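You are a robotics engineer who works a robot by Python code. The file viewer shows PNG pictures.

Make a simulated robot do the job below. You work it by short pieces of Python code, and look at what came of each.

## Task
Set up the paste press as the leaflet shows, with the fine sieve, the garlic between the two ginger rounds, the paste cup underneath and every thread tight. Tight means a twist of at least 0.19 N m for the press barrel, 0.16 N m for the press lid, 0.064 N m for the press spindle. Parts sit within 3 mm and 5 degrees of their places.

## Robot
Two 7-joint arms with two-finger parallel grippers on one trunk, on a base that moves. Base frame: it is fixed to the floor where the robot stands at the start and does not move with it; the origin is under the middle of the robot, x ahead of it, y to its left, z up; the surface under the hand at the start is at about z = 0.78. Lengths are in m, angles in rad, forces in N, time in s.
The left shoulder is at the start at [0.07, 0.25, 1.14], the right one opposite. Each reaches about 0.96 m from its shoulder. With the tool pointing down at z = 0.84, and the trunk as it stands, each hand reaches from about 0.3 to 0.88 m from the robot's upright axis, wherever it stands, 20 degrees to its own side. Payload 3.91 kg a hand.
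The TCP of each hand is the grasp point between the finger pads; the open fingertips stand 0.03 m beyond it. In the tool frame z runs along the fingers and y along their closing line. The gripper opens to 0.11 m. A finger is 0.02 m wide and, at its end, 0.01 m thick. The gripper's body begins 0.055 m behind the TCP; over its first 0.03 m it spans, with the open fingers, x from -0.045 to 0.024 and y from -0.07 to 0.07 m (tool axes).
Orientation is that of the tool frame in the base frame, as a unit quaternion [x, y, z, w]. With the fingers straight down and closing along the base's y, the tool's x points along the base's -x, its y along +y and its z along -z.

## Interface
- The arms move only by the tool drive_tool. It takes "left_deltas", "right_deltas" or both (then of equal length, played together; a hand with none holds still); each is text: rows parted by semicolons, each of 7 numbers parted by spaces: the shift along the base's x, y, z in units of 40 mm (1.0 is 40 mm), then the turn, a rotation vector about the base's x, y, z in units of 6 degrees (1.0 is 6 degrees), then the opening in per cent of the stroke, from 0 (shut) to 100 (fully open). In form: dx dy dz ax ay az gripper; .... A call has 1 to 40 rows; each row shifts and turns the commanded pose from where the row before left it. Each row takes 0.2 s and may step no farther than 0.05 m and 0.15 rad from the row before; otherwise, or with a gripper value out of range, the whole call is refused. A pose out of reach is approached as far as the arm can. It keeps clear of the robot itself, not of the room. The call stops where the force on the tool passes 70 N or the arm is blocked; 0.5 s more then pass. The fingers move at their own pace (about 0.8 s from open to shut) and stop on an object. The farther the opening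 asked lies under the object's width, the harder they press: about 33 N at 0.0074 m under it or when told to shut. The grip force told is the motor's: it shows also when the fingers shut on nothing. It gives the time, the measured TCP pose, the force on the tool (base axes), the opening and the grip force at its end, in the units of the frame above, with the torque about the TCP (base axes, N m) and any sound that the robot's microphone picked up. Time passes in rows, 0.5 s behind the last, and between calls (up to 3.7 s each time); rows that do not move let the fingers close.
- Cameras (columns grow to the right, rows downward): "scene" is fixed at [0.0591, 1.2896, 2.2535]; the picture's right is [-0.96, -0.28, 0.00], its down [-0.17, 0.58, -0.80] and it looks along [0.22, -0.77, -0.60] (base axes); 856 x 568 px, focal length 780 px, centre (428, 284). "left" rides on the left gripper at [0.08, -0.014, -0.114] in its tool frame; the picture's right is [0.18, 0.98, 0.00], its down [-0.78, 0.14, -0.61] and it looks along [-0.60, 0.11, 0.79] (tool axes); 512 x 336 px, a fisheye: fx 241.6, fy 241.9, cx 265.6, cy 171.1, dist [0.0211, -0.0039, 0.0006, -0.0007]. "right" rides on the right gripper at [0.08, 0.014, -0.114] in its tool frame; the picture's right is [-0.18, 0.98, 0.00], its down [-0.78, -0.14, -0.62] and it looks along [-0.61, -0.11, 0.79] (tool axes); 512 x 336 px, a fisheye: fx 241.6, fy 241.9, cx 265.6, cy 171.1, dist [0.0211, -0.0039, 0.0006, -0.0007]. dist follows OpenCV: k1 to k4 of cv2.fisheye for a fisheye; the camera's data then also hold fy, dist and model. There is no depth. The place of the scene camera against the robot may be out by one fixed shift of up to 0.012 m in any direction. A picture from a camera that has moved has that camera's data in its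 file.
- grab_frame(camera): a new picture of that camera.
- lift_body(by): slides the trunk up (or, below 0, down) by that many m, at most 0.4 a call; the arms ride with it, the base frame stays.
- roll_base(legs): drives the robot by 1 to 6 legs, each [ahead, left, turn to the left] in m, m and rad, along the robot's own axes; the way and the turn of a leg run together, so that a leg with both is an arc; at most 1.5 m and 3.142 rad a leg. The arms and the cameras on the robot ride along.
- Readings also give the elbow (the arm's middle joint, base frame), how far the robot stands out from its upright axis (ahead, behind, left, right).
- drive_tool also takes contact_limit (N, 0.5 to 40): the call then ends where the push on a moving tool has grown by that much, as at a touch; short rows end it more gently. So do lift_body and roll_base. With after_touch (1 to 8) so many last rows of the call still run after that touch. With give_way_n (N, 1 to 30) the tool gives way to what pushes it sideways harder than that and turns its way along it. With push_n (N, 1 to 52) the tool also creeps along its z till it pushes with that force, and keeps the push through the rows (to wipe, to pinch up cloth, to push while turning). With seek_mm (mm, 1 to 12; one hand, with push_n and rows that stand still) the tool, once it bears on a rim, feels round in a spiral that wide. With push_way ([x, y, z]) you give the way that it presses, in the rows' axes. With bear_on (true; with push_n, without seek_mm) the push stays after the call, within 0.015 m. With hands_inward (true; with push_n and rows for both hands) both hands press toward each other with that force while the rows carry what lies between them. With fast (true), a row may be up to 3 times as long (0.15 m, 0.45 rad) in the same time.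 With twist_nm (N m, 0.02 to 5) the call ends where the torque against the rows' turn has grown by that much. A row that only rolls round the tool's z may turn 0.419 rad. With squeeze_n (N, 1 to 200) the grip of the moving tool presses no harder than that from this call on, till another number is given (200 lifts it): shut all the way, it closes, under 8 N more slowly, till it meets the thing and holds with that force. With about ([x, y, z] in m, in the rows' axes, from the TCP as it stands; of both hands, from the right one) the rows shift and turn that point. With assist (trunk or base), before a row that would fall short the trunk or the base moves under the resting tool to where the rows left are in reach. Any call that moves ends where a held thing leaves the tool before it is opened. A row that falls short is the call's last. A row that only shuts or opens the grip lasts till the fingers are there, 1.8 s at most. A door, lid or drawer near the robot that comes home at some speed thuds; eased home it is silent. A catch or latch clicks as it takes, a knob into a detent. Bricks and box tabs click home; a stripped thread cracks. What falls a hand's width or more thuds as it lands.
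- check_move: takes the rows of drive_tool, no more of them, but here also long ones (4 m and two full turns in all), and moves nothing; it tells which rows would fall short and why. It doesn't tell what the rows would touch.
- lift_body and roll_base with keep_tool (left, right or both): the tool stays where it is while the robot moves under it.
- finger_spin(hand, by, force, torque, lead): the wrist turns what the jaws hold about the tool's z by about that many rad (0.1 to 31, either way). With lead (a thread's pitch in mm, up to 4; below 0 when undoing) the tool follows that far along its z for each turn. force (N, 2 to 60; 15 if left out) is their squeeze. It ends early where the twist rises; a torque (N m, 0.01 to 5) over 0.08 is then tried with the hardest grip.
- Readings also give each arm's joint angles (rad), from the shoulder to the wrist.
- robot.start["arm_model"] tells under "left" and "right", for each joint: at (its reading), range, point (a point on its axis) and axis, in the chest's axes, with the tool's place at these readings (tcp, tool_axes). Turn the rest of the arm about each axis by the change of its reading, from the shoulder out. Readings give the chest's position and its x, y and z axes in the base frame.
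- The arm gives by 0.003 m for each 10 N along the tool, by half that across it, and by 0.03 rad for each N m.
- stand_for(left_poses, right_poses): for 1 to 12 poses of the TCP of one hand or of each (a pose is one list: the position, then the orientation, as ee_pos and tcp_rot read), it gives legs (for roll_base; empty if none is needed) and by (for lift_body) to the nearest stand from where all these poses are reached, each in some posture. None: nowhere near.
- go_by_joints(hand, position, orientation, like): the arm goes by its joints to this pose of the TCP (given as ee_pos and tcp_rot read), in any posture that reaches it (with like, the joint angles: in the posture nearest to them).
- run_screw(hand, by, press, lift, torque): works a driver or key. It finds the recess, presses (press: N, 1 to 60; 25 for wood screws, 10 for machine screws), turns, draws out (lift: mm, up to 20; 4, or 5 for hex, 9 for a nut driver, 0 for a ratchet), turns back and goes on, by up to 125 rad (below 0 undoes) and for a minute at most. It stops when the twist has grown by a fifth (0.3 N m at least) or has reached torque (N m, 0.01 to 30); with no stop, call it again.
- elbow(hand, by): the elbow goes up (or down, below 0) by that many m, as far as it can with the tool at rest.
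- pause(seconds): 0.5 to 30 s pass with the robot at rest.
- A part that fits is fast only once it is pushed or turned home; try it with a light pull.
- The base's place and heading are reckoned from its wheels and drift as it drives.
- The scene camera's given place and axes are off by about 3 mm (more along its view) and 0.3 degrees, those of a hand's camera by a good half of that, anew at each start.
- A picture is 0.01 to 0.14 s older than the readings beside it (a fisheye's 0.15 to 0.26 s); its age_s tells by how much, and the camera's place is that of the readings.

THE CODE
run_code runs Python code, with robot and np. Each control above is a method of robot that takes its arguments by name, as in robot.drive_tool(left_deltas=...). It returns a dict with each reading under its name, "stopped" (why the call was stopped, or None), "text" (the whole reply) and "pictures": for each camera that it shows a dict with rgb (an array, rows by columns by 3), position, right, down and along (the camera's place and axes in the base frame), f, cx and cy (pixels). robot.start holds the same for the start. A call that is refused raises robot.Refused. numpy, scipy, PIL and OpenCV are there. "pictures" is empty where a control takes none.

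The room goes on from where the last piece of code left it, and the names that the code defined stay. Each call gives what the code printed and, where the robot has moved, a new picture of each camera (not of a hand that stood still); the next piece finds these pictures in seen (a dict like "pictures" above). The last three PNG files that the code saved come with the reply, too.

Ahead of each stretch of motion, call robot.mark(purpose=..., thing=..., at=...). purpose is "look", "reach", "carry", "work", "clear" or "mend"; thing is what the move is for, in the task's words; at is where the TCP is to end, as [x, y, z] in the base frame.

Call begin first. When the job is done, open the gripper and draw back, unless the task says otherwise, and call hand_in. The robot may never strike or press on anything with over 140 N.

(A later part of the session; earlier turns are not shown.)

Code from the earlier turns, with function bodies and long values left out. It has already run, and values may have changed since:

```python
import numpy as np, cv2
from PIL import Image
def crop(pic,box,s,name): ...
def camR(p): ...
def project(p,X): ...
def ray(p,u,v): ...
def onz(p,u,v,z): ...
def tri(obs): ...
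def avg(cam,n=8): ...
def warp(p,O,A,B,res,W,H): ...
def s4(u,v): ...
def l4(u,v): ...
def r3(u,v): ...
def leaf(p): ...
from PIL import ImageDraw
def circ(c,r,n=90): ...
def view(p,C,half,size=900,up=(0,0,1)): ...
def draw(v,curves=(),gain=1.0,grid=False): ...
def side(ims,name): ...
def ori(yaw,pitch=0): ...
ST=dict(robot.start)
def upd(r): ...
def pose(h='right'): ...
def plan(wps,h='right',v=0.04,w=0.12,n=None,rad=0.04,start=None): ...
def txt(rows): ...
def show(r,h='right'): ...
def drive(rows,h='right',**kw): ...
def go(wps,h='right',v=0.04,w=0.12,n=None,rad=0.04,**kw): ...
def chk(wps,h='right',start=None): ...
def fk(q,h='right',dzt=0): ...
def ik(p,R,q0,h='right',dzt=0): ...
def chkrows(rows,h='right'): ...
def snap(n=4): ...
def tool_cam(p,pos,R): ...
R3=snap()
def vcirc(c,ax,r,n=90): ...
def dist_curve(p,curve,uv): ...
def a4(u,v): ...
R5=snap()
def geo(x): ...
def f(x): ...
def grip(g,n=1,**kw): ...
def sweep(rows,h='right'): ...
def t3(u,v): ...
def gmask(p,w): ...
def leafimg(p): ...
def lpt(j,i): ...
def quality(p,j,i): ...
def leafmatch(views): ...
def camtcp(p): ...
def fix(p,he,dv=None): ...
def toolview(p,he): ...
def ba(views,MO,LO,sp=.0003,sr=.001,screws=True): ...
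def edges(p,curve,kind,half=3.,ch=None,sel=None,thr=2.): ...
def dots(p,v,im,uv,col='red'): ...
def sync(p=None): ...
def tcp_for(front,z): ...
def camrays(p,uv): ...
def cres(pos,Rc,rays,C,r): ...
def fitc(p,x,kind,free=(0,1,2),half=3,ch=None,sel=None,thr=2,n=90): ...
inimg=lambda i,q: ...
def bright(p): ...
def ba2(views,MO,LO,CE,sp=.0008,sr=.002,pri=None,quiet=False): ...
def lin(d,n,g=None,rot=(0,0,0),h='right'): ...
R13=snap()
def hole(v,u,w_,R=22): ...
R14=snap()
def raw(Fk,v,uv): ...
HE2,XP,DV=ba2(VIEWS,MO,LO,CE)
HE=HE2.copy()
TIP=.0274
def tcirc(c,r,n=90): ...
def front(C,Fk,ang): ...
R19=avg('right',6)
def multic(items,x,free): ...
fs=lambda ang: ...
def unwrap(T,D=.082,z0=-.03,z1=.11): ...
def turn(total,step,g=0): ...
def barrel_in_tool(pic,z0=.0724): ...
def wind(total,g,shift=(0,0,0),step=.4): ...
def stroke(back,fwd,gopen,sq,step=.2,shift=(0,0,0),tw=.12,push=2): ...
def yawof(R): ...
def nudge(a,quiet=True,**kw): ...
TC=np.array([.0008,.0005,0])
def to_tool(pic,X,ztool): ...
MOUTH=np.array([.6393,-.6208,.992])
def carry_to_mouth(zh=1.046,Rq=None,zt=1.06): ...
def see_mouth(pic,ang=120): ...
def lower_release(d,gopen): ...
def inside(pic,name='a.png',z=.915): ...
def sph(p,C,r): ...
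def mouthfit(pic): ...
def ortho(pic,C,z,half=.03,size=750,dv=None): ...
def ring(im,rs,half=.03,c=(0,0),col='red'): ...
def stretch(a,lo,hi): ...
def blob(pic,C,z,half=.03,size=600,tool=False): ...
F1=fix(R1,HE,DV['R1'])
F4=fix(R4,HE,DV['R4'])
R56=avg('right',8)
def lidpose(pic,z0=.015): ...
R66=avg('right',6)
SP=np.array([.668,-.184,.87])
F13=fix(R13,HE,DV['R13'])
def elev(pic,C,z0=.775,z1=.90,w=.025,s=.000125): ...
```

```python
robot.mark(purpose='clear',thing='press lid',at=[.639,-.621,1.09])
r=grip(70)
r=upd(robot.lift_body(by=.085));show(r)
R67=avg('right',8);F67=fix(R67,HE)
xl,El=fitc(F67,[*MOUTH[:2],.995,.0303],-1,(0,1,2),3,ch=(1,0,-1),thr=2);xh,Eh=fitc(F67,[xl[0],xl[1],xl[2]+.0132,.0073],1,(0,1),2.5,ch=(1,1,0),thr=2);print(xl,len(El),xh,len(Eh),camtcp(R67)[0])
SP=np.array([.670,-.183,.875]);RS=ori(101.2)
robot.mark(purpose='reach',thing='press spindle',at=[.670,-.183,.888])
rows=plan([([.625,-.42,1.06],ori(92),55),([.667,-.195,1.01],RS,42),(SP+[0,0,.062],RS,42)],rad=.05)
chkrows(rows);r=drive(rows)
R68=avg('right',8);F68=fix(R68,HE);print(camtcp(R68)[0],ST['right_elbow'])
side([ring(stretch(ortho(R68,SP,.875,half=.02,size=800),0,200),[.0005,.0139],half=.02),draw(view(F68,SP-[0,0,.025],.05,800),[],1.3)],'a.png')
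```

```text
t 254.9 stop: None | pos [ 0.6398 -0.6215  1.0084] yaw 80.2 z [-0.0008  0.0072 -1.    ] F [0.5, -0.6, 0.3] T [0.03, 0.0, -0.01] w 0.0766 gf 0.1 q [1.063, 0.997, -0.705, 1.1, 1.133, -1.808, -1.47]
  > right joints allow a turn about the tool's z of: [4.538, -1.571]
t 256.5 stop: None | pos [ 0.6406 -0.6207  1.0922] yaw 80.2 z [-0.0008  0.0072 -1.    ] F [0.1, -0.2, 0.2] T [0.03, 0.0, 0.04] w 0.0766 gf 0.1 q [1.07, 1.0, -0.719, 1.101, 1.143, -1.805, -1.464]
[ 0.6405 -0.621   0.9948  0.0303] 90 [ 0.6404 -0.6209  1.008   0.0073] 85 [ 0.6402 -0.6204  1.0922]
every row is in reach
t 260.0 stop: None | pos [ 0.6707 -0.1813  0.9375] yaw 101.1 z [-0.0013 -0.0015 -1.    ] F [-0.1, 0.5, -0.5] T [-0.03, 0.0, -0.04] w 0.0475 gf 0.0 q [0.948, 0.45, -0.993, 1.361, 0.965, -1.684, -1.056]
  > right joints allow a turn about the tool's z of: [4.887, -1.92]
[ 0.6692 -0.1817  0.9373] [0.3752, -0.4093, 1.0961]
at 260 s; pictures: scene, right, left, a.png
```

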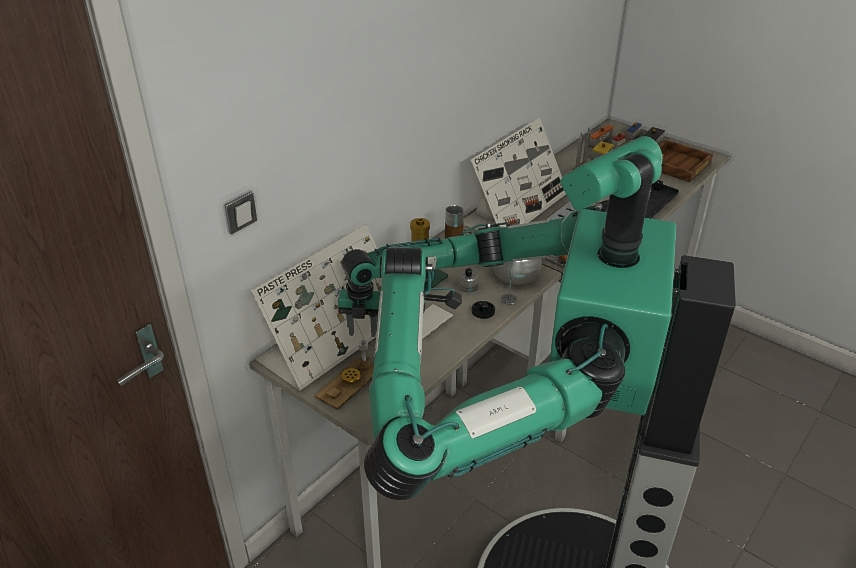

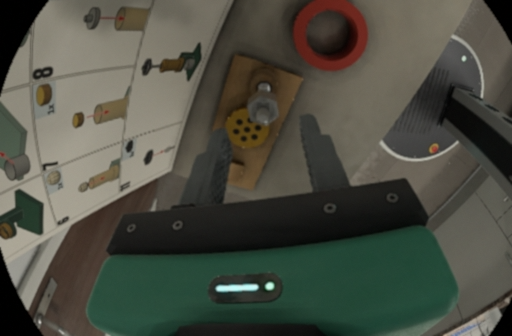

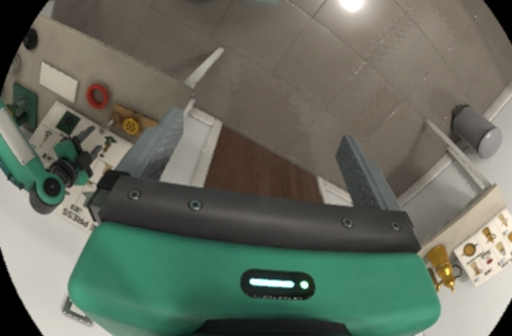

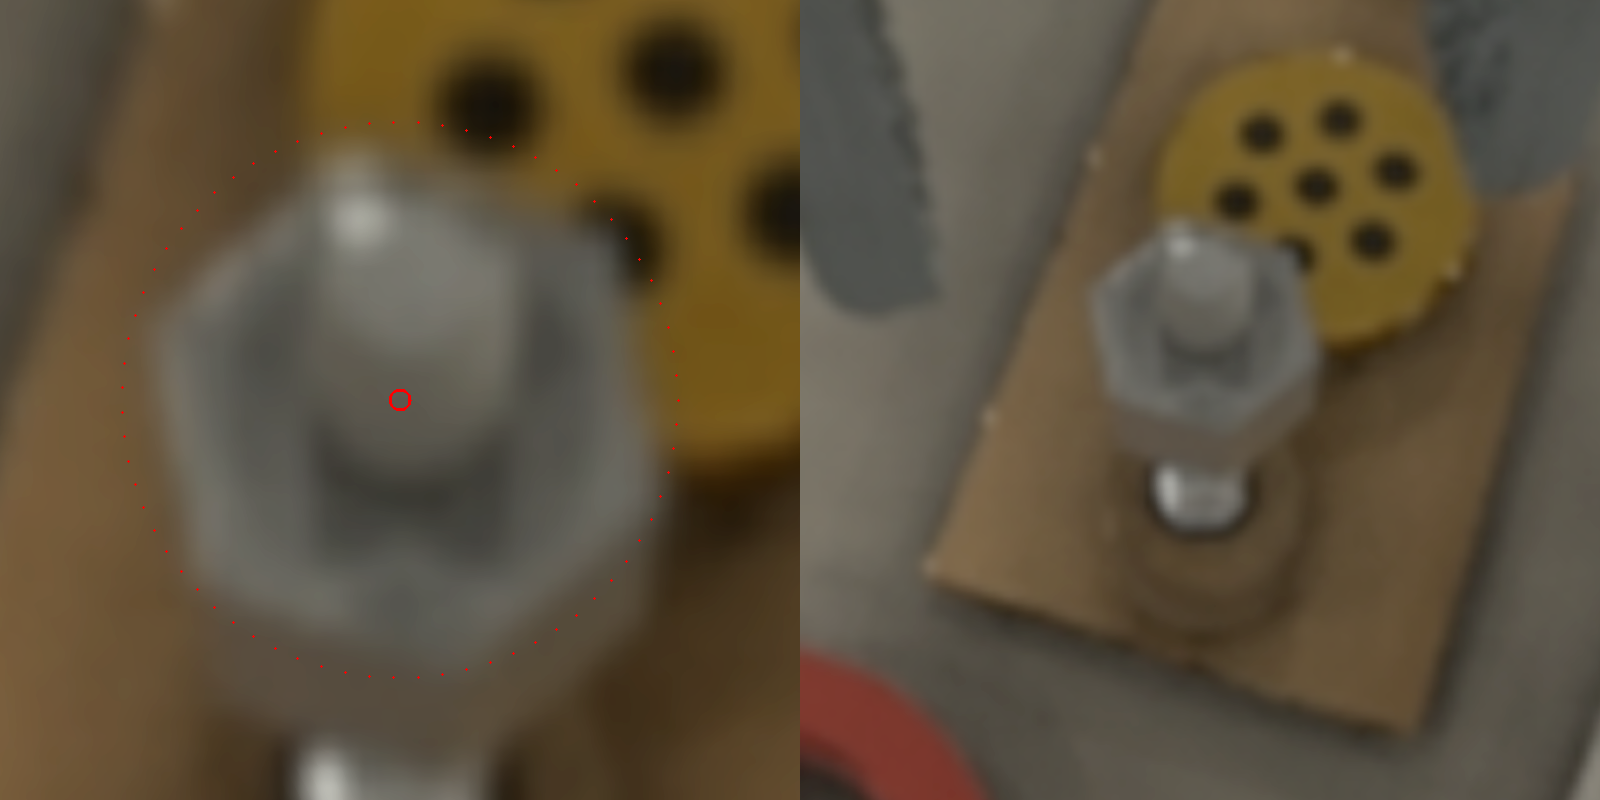

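```python
import inspect
print(ST.keys())
print(pose())
print(to_tool(R68,[0.6704,-0.183,0.860],TIP))
```

```text
dict_keys(['stopped', 'text', 'clock', 'left_ee_pos', 'left_tcp_rot', 'left_wrist_force', 'left_ft_torque', 'left_gripper_width', 'left_finger_force', 'left_joint angles', 'left_elbow', 'right_ee_pos', 'right_tcp_rot', 'right_wrist_force', 'right_ft_torque', 'right_gripper_width', 'right_finger_force', 'right_joint angles', 'right_elbow', 'trunk travel left (down, up)', 'robot x, y, heading', 'stands out', 'chest position', 'chest axes', 'pictures', 'arm_model', "left joints allow a turn about the tool's z of", "right joints allow a turn about the tool's z of", 'left_mean force', 'right_mean force', 'stopped in row 15 (right hand)', 'stopped in row 10 (right hand)', 'stopped in row 6 (right hand)', 'stopped in row 7 (right hand)', 'stopped in row 11 (right hand)', 'heard', 'stopped in row 19 (right hand)', 'stopped in row 9 (right hand)', 'stopped in row 2 (right hand)', 'stopped in row 5 (right hand)'])
(array([ 0.6707, -0.1813,  0.9375]), Rotation.from_matrix(array([[ 0.1929, -0.9812, -0.0013],
                            [-0.9812, -0.1929, -0.0015],
                            [ 0.0013,  0.0015, -1.    ]])))
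[ 0.0015 -0.0003 -0.0499]
at 260 s; pictures: none, as the robot has not moved
```

```python
d=to_tool(R68,[0.6704,-0.183,0.860],TIP)
p,R=pose()
robot.mark(purpose='reach',thing='press spindle',at=[float(x) for x in p+d])
rows=plan([(p+d,None,36)],v=0.02)
print(rows.round(2))
r=drive(rows,contact_limit=10)
R69=avg('right');Image.fromarray(R69['rgb']).resize((1024,672),Image.BICUBIC).save('r69.png')
```

```text
[[ 0.   -0.   -0.11  0.    0.    0.   41.46]
 [ 0.01 -0.   -0.33  0.    0.    0.   39.86]
 [ 0.01 -0.   -0.45  0.    0.    0.   37.71]
 [ 0.01 -0.   -0.27  0.    0.    0.   36.43]
 [ 0.   -0.   -0.09  0.    0.    0.   36.  ]]
t 263.1 stop: None | pos [ 0.6717 -0.1841  0.8879] yaw 101.1 z [-0.0013 -0.0015 -1.    ] F [0.3, 0.0, 0.5] T [-0.01, 0.0, -0.01] w 0.0396 gf 0.0 q [0.902, 0.429, -1.014, 1.283, 0.929, -1.597, -1.094]
  > right joints allow a turn about the tool's z of: [4.712, -1.92]
at 263 s; pictures: scene, right, r69.png
```

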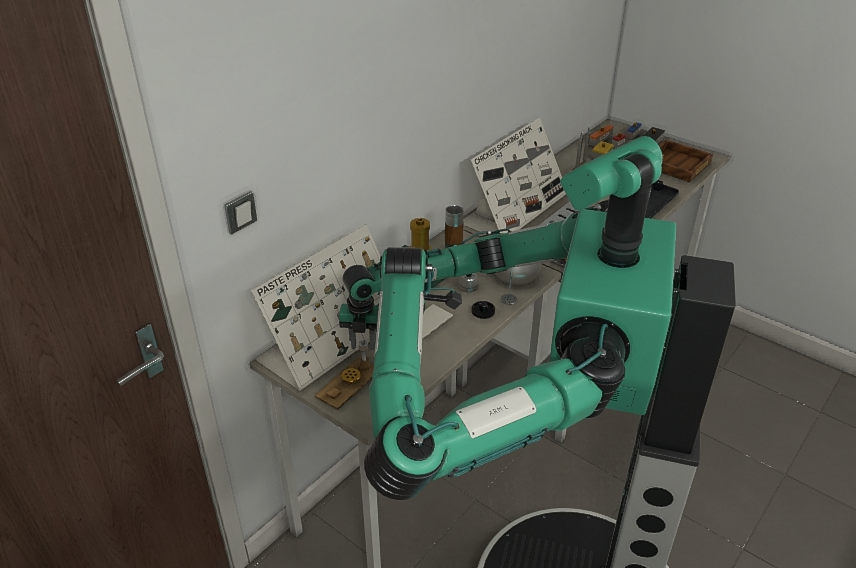

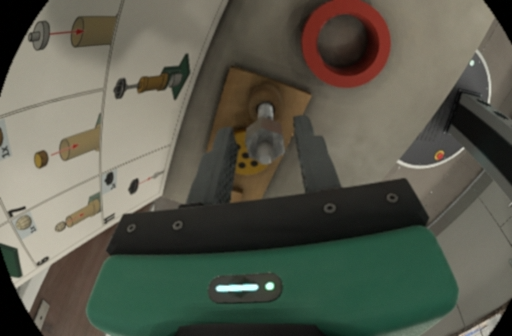

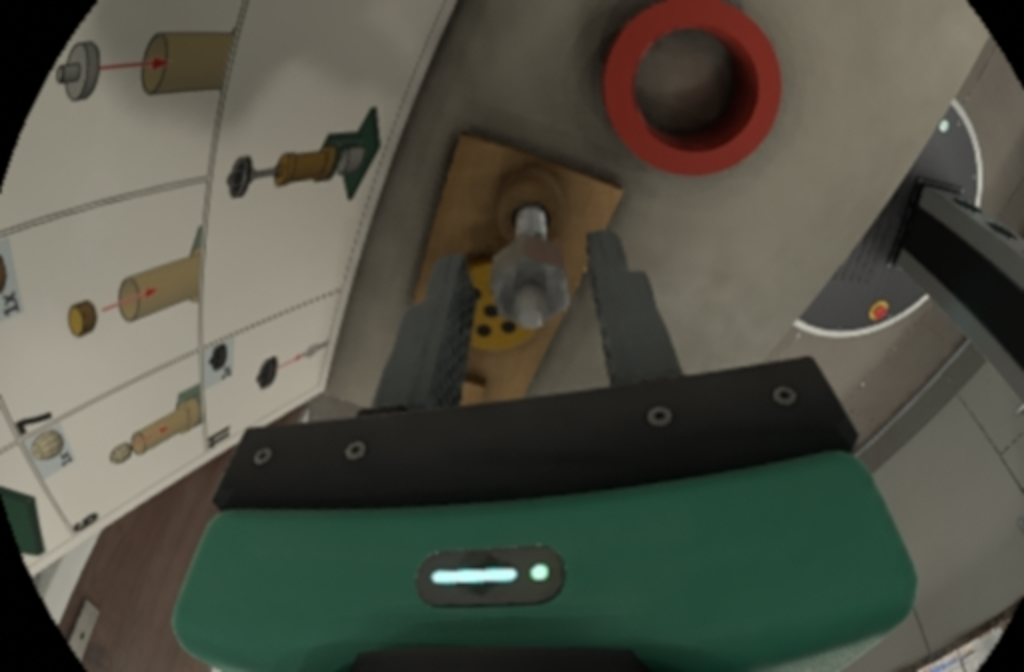

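```python
T69=toolview(R69,HE)
def tortho(T,z,half=.025,size=750,C=(0,0)):
    a=warp(T,[C[0]+half,C[1]-half,z],[0,1,0],[-1,0,0],2*half/size,size,size)
    im=Image.fromarray((255*(a/255.)**(1/1.4)).astype(np.uint8));dd=ImageDraw.Draw(im)
    u=(TC[1]-C[1]+half)/(2*half)*size;v=(half+C[0]-TC[0])/(2*half)*size
    dd.line([u-15,v,u+15,v],fill='red');dd.line([u,v-15,u,v+15],fill='red')
    return im
t,Rr=camtcp(R69);print(t)
ims=[tortho(T69,z) for z in (0.0129,0.0)]
W=Image.new('RGB',(1500,750));[W.paste(im,(750*i,0)) for i,im in enumerate(ims)];W.save('a.png')
```

```text
[ 0.6719 -0.1843  0.8875]
at 263 s; pictures: a.png
```

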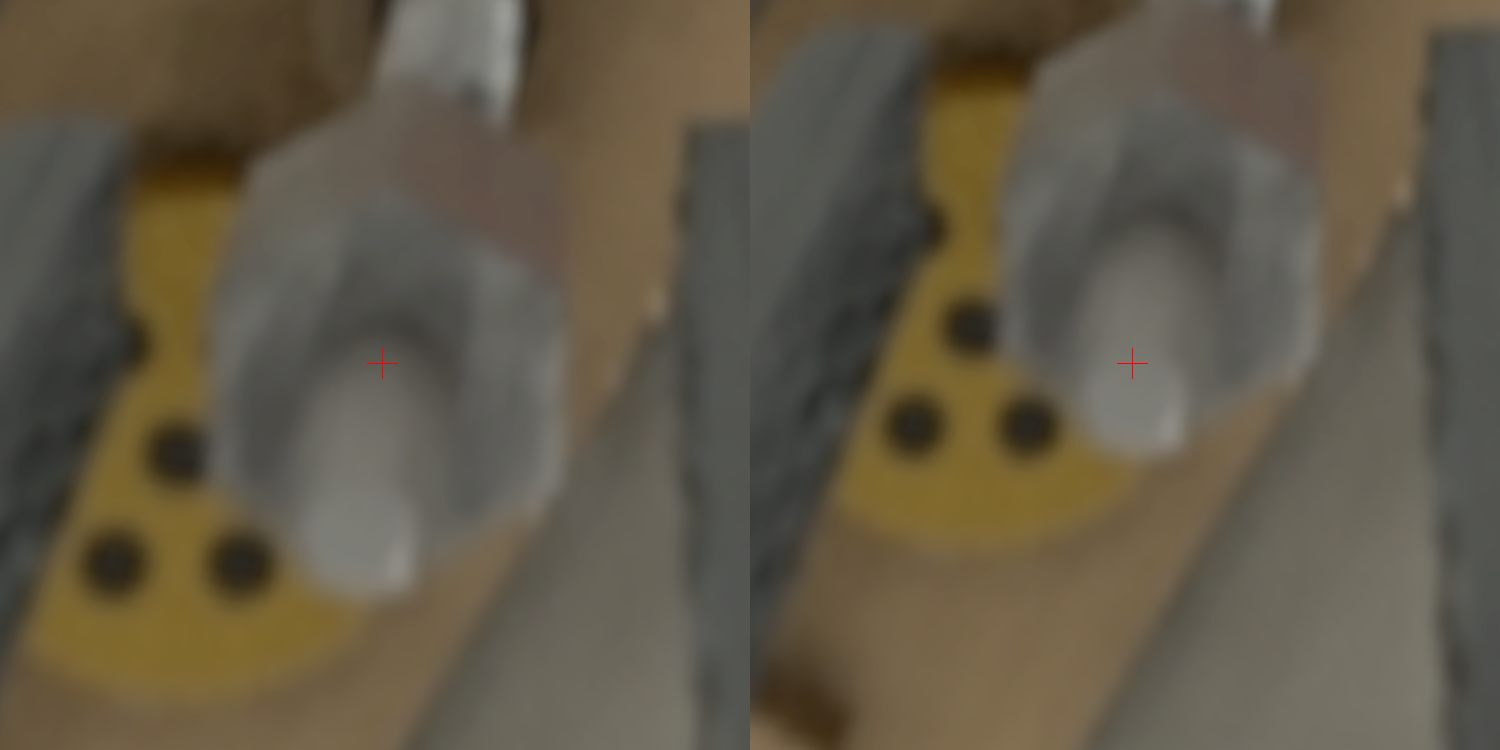

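```python
def tortho(T,z,half=.025,size=750,C=(0,0),gam=1.4):
    a=warp(T,[C[0]+half,C[1]-half,z],[0,1,0],[-1,0,0],2*half/size,size,size)
    im=Image.fromarray((255*(a/255.)**(1/gam)).astype(np.uint8));dd=ImageDraw.Draw(im)
    u=(TC[1]-C[1]+half)/(2*half)*size;v=(half+C[0]-TC[0])/(2*half)*size
    dd.line([u-15,v,u+15,v],fill='red');dd.line([u,v-15,u,v+15],fill='red')
    return im
T68=toolview(R68,HE)
ims=[tortho(T69,0.8877-.816,gam=1.8),tortho(T68,0.9375-.816,gam=1.8),tortho(T69,0.8877-.875),tortho(T68,0.9375-.875)]
W=Image.new('RGB',(1500,1500));[W.paste(im,(750*(i%2),750*(i//2))) for i,im in enumerate(ims)];W.save('a.png')
print(camtcp(R68)[0],camtcp(R69)[0])
for i in range(4): print(camtcp(robot.grab_frame(camera='right')['pictures']['right'])[0])
```

```text
[ 0.6692 -0.1817  0.9373] [ 0.6719 -0.1843  0.8875]
[ 0.6719 -0.1843  0.8875]
[ 0.6719 -0.1843  0.8875]
[ 0.6719 -0.1843  0.8875]
[ 0.6719 -0.1843  0.8875]
at 263 s; pictures: a.png
```

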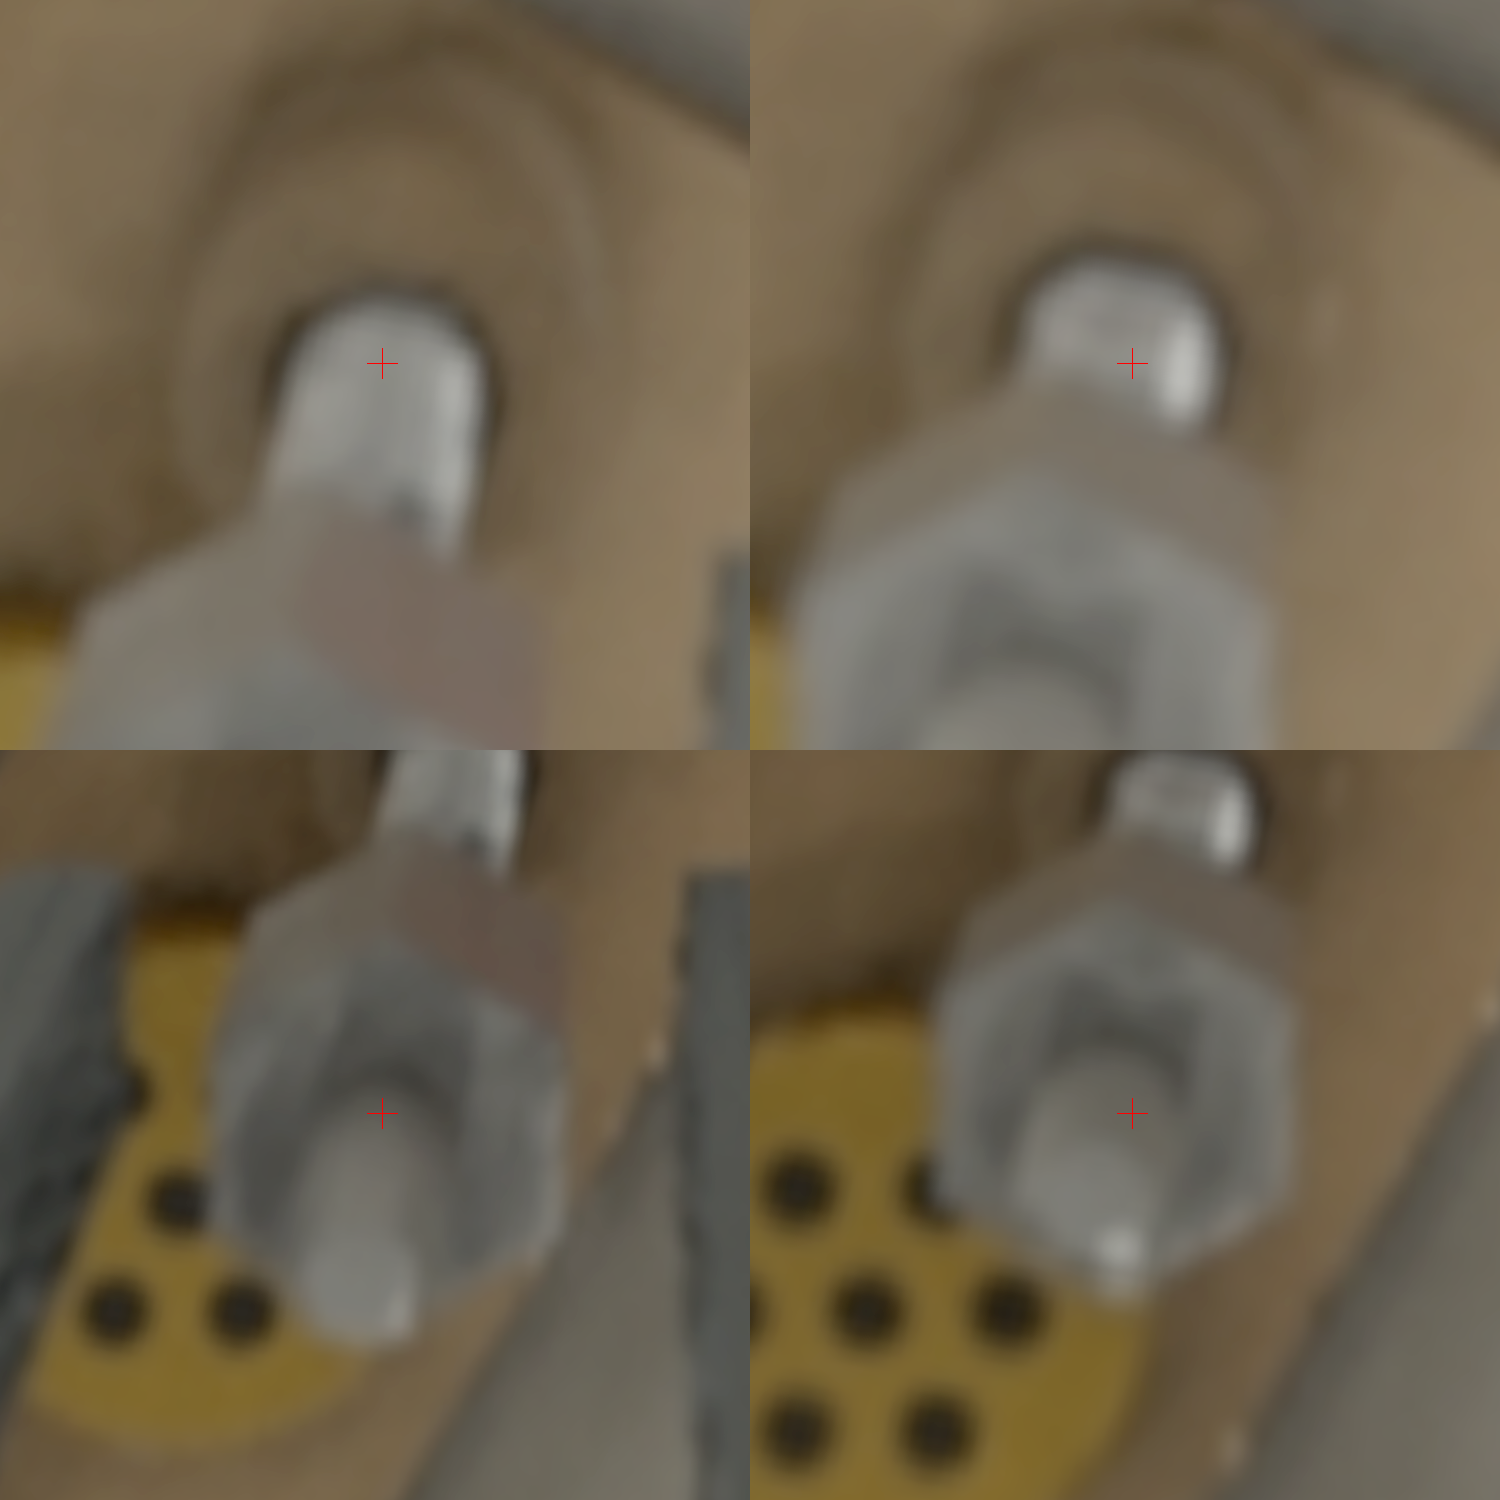

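```python
p,R=pose()
d=R.apply([-.0019,.0002,0]);print(d)
rows=np.r_[lin(d/2,1,31),lin(d/2,1,27)]
r=drive(rows)
r=grip(0,squeeze_n=20)
R70=avg('right');T70=toolview(R70,HE)
ims=[tortho(T70,0.8877-.816,gam=1.8),tortho(T70,0.8877-.875)]
W=Image.new('RGB',(1500,750));[W.paste(im,(750*(i%2),750*(i//2))) for i,im in enumerate(ims)];W.save('a.png')
```

```text
[-0.0006  0.0018 -0.    ]
t 264.1 stop: None | pos [ 0.67   -0.1834  0.8886] yaw 101.1 z [ 0.0015 -0.0013 -1.    ] F [0.0, 0.1, 0.5] T [0.0, 0.02, -0.01] w 0.0319 gf 0.1 q [0.901, 0.429, -1.014, 1.288, 0.927, -1.595, -1.089]
  > right joints allow a turn about the tool's z of: [4.712, -1.92]
t 264.7 stop: None | pos [ 0.6702 -0.1831  0.8887] yaw 101.1 z [ 0.0003 -0.0028 -1.    ] F [-0.4, 0.4, 0.0] T [-0.03, 0.01, 0.0] w 0.0265 gf 18.6 q [0.902, 0.428, -1.016, 1.286, 0.927, -1.597, -1.091]
  > right joints allow a turn about the tool's z of: [4.712, -1.92]
at 265 s; pictures: scene, right, a.png
```

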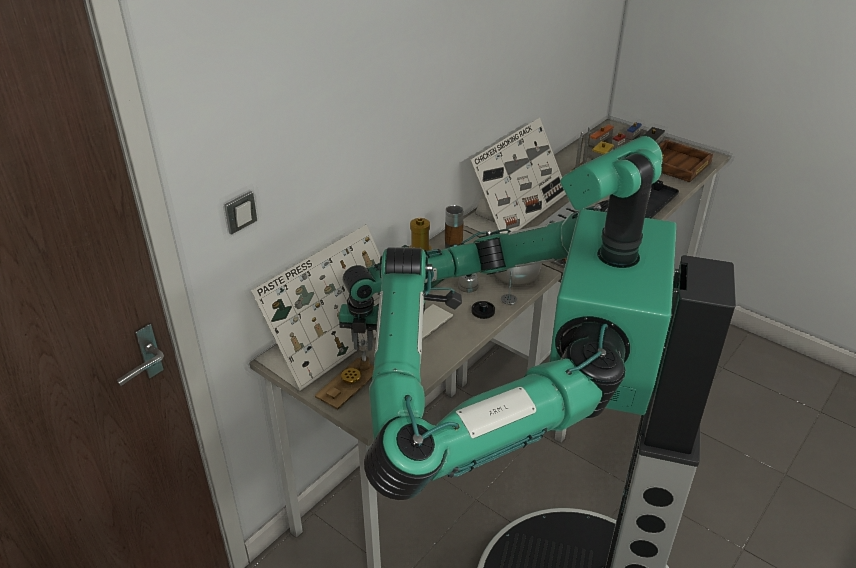

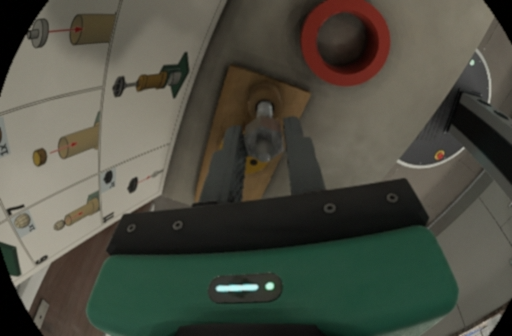

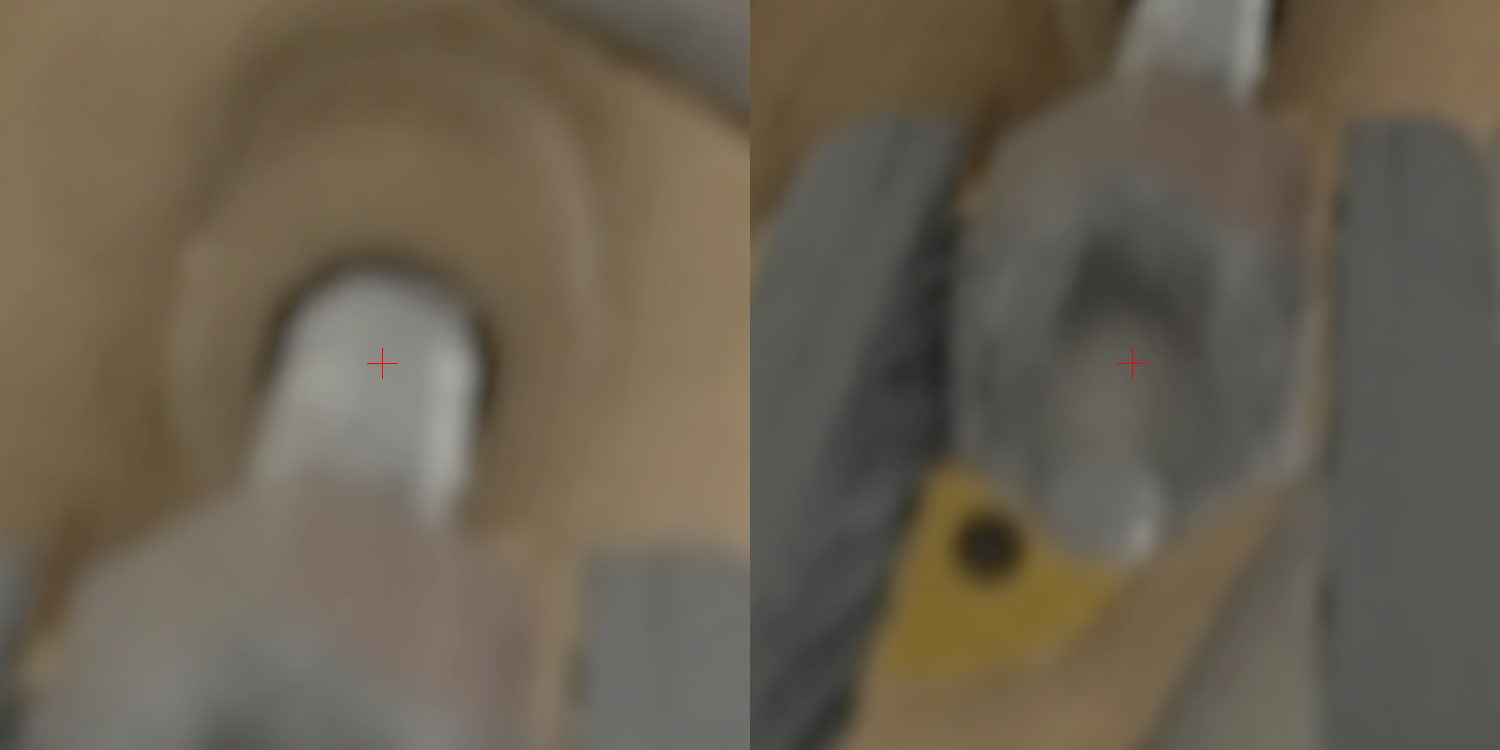

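```python
g=robot.grab_frame(camera='right');print(g['text'])
R70=avg('right');T70=toolview(R70,HE)
ims=[tortho(T70,0.8877-.816,gam=1.8),tortho(T70,0.8877-.875)]
W=Image.new('RGB',(1500,750));[W.paste(im,(750*(i%2),750*(i//2))) for i,im in enumerate(ims)];W.save('a.png')
```

```text
taken
at 265 s; pictures: a.png
```

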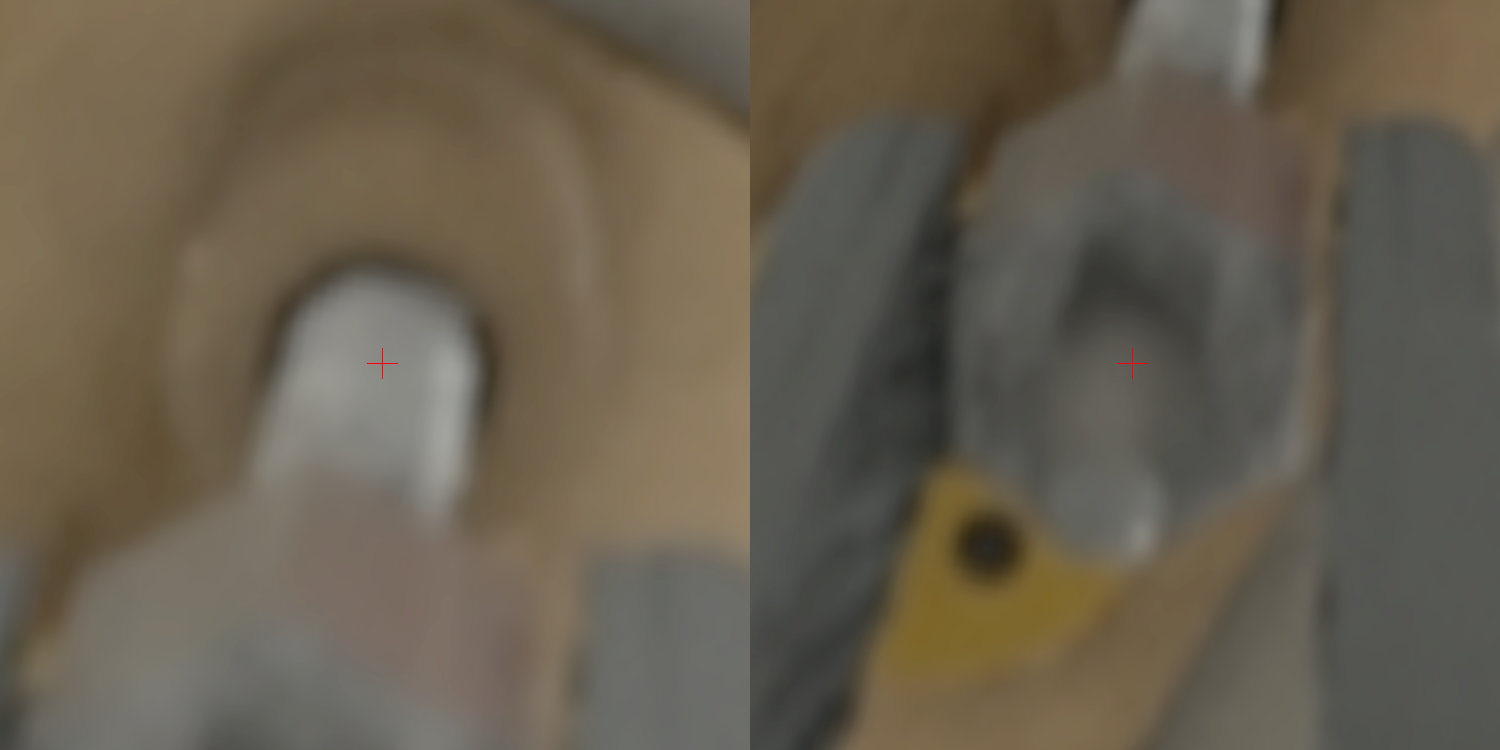

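```python
p,R=pose()
robot.mark(purpose='carry',thing='press spindle',at=[0.640,-0.621,1.105])
RP=ori(120)
rows1=lin([0,0,.045],6,0)
rows2=plan([(p+[0,0,.075],None,0),([0.60,-0.29,1.09],ori(106),0),([0.585,-0.47,1.145],ori(114),0),([0.640,-0.621,1.135],RP,0)],v=.035,rad=.05,start=(p+[0,0,.045],R,0))
print(len(rows2)); print(chkrows(np.r_[rows1,rows2]))
r=drive(rows1,contact_limit=8)
R71=avg('right');Image.fromarray(R71['rgb']).resize((1024,672),Image.BICUBIC).save('r71.png')
```

```text
18
every row is in reach
None
t 266.9 stop: None | pos [ 0.6711 -0.1838  0.9341] yaw 101.1 z [-0.0013 -0.0015 -1.    ] F [0.4, -0.1, -1.3] T [-0.01, -0.03, 0.02] w 0.0263 gf 19.2 q [0.942, 0.449, -0.99, 1.351, 0.958, -1.679, -1.065]
  > right joints allow a turn about the tool's z of: [4.887, -1.92]
at 267 s; pictures: scene, right, r71.png
```

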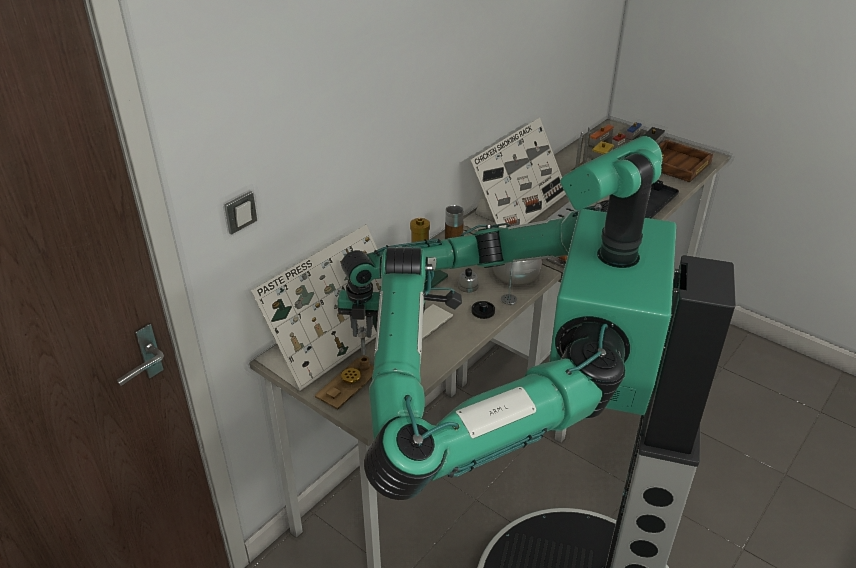

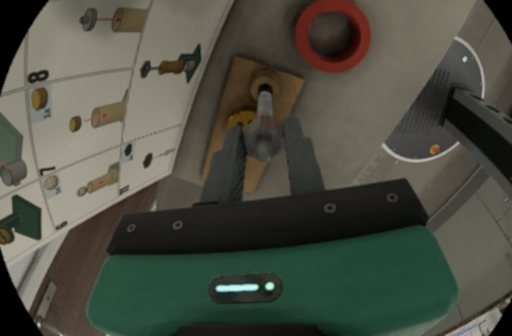

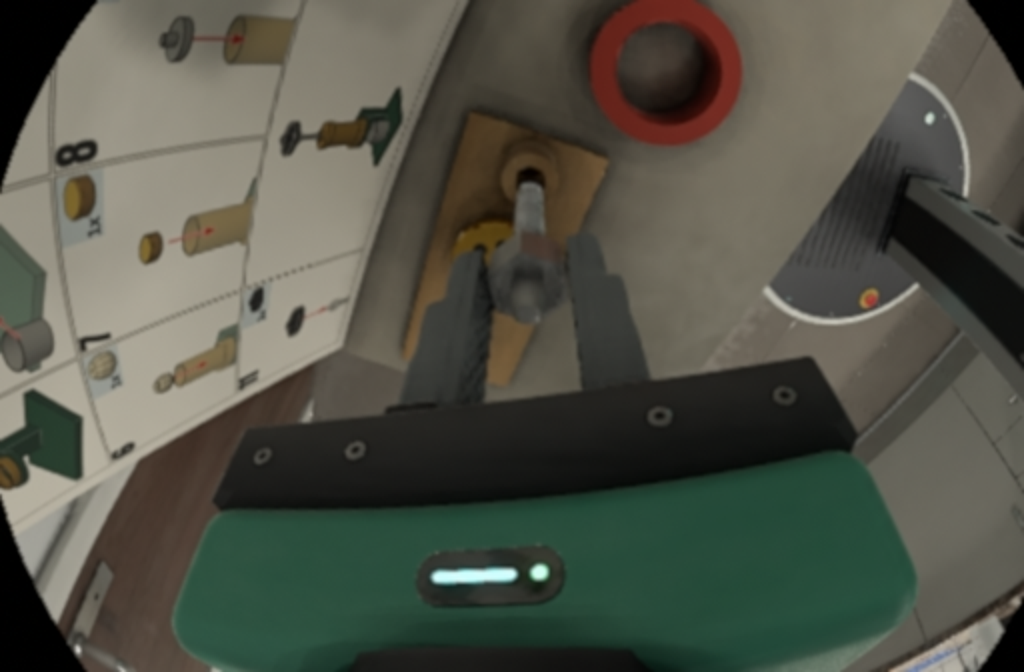

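```python
S71=avg('scene')
r=drive(rows2)
R72=avg('right');F72=fix(R72,HE);T72=toolview(R72,HE);T71=toolview(R71,HE)
Image.fromarray(R72['rgb']).resize((1024,672),Image.BICUBIC).save('r72.png')
ims=[tortho(T71,.098,gam=1.4),tortho(T72,.098)]
W=Image.new('RGB',(1500,750));[W.paste(im,(750*(i%2),750*(i//2))) for i,im in enumerate(ims)];W.save('a.png')
```

```text
t 271.5 stop: None | pos [ 0.6415 -0.6201  1.1347] yaw 119.8 z [-0.0035  0.002  -1.    ] F [0.1, -0.2, -0.6] T [0.0, 0.0, -0.01] w 0.0263 gf 18.9 q [1.269, 1.056, -0.974, 1.105, 1.285, -1.796, -2.121]
  > right joints allow a turn about the tool's z of: [5.236, -0.873]
at 272 s; pictures: scene, right, r72.png, a.png
```

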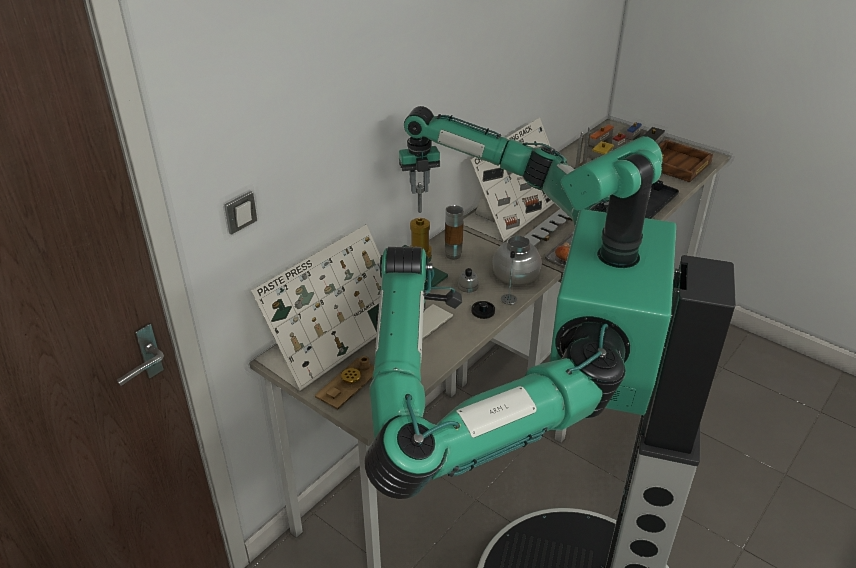

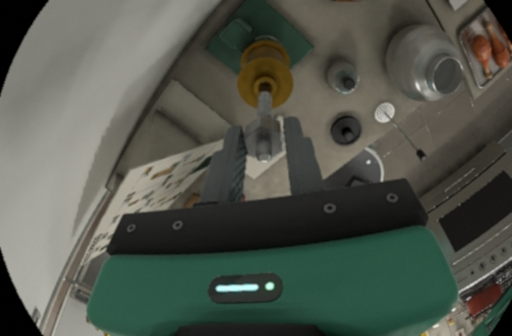

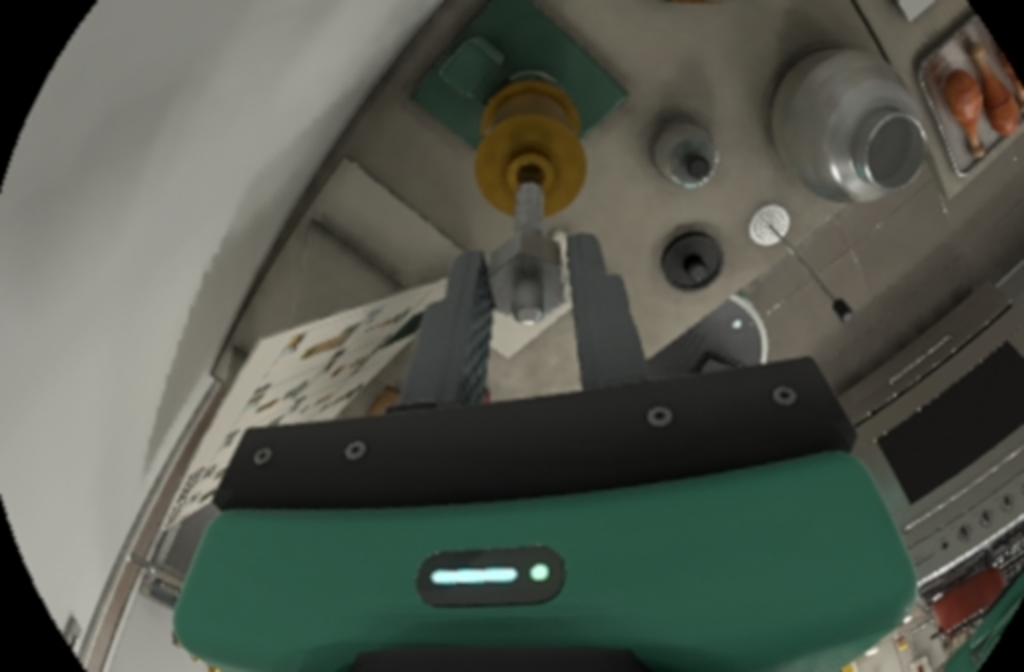

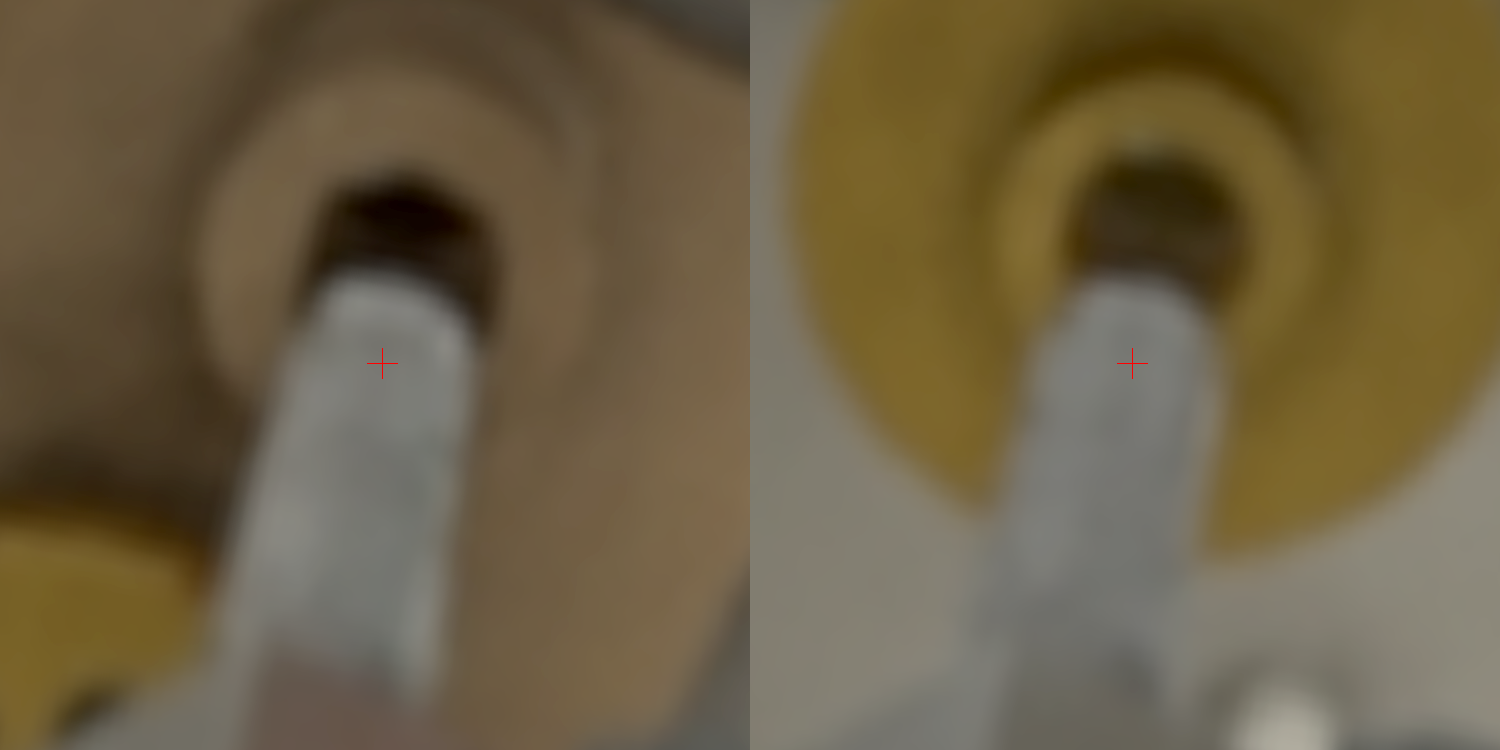

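```python
F=F72
xl,E1=fitc(F,[*MOUTH[:2],.995,.0303],-1,(0,1,2),3,ch=(1,0,-1),thr=2); xh,E2=fitc(F,[xl[0],xl[1],xl[2]+.0132,.0073],1,(0,1),2.5,ch=(1,1,0),thr=2)
print(xl,len(E1),xh,len(E2))
t,Rr=camtcp(R72);print(t, t+Rr.apply(TC+[0,0,.098]))
print('to hole',to_tool(R72,xh[:3],.098),'to lid',to_tool(R72,xl[:3]+[0,0,.0132],.098))
S72=avg('scene')
v=view(S72,[.640,-.621,1.04],.1,900);im=draw(v,[circ([.640,-.621,.995],.0303,30)],1.3);im.save('b.png')
im=elev(S72,[.640,-.621],.97,1.15,w=.04,s=.0002);im.save('c.png')
ims=[tortho(T72,t[2]-xh[2]),tortho(T72,t[2]-xl[2],half=.04)]
W=Image.new('RGB',(1500,750));[W.paste(im,(750*(i%2),750*(i//2))) for i,im in enumerate(ims)];W.save('a.png')
```

```text
[ 0.6384 -0.6188  0.9955  0.0303] 82 [ 0.6382 -0.6183  1.0087  0.0073] 65
[ 0.6394 -0.6194  1.1353] [ 0.6389 -0.6201  1.0373]
to hole [-0.0006  0.0018 -0.0286] to lid [-0.0005  0.0013 -0.0286]
at 272 s; pictures: b.png, c.png, a.png
```

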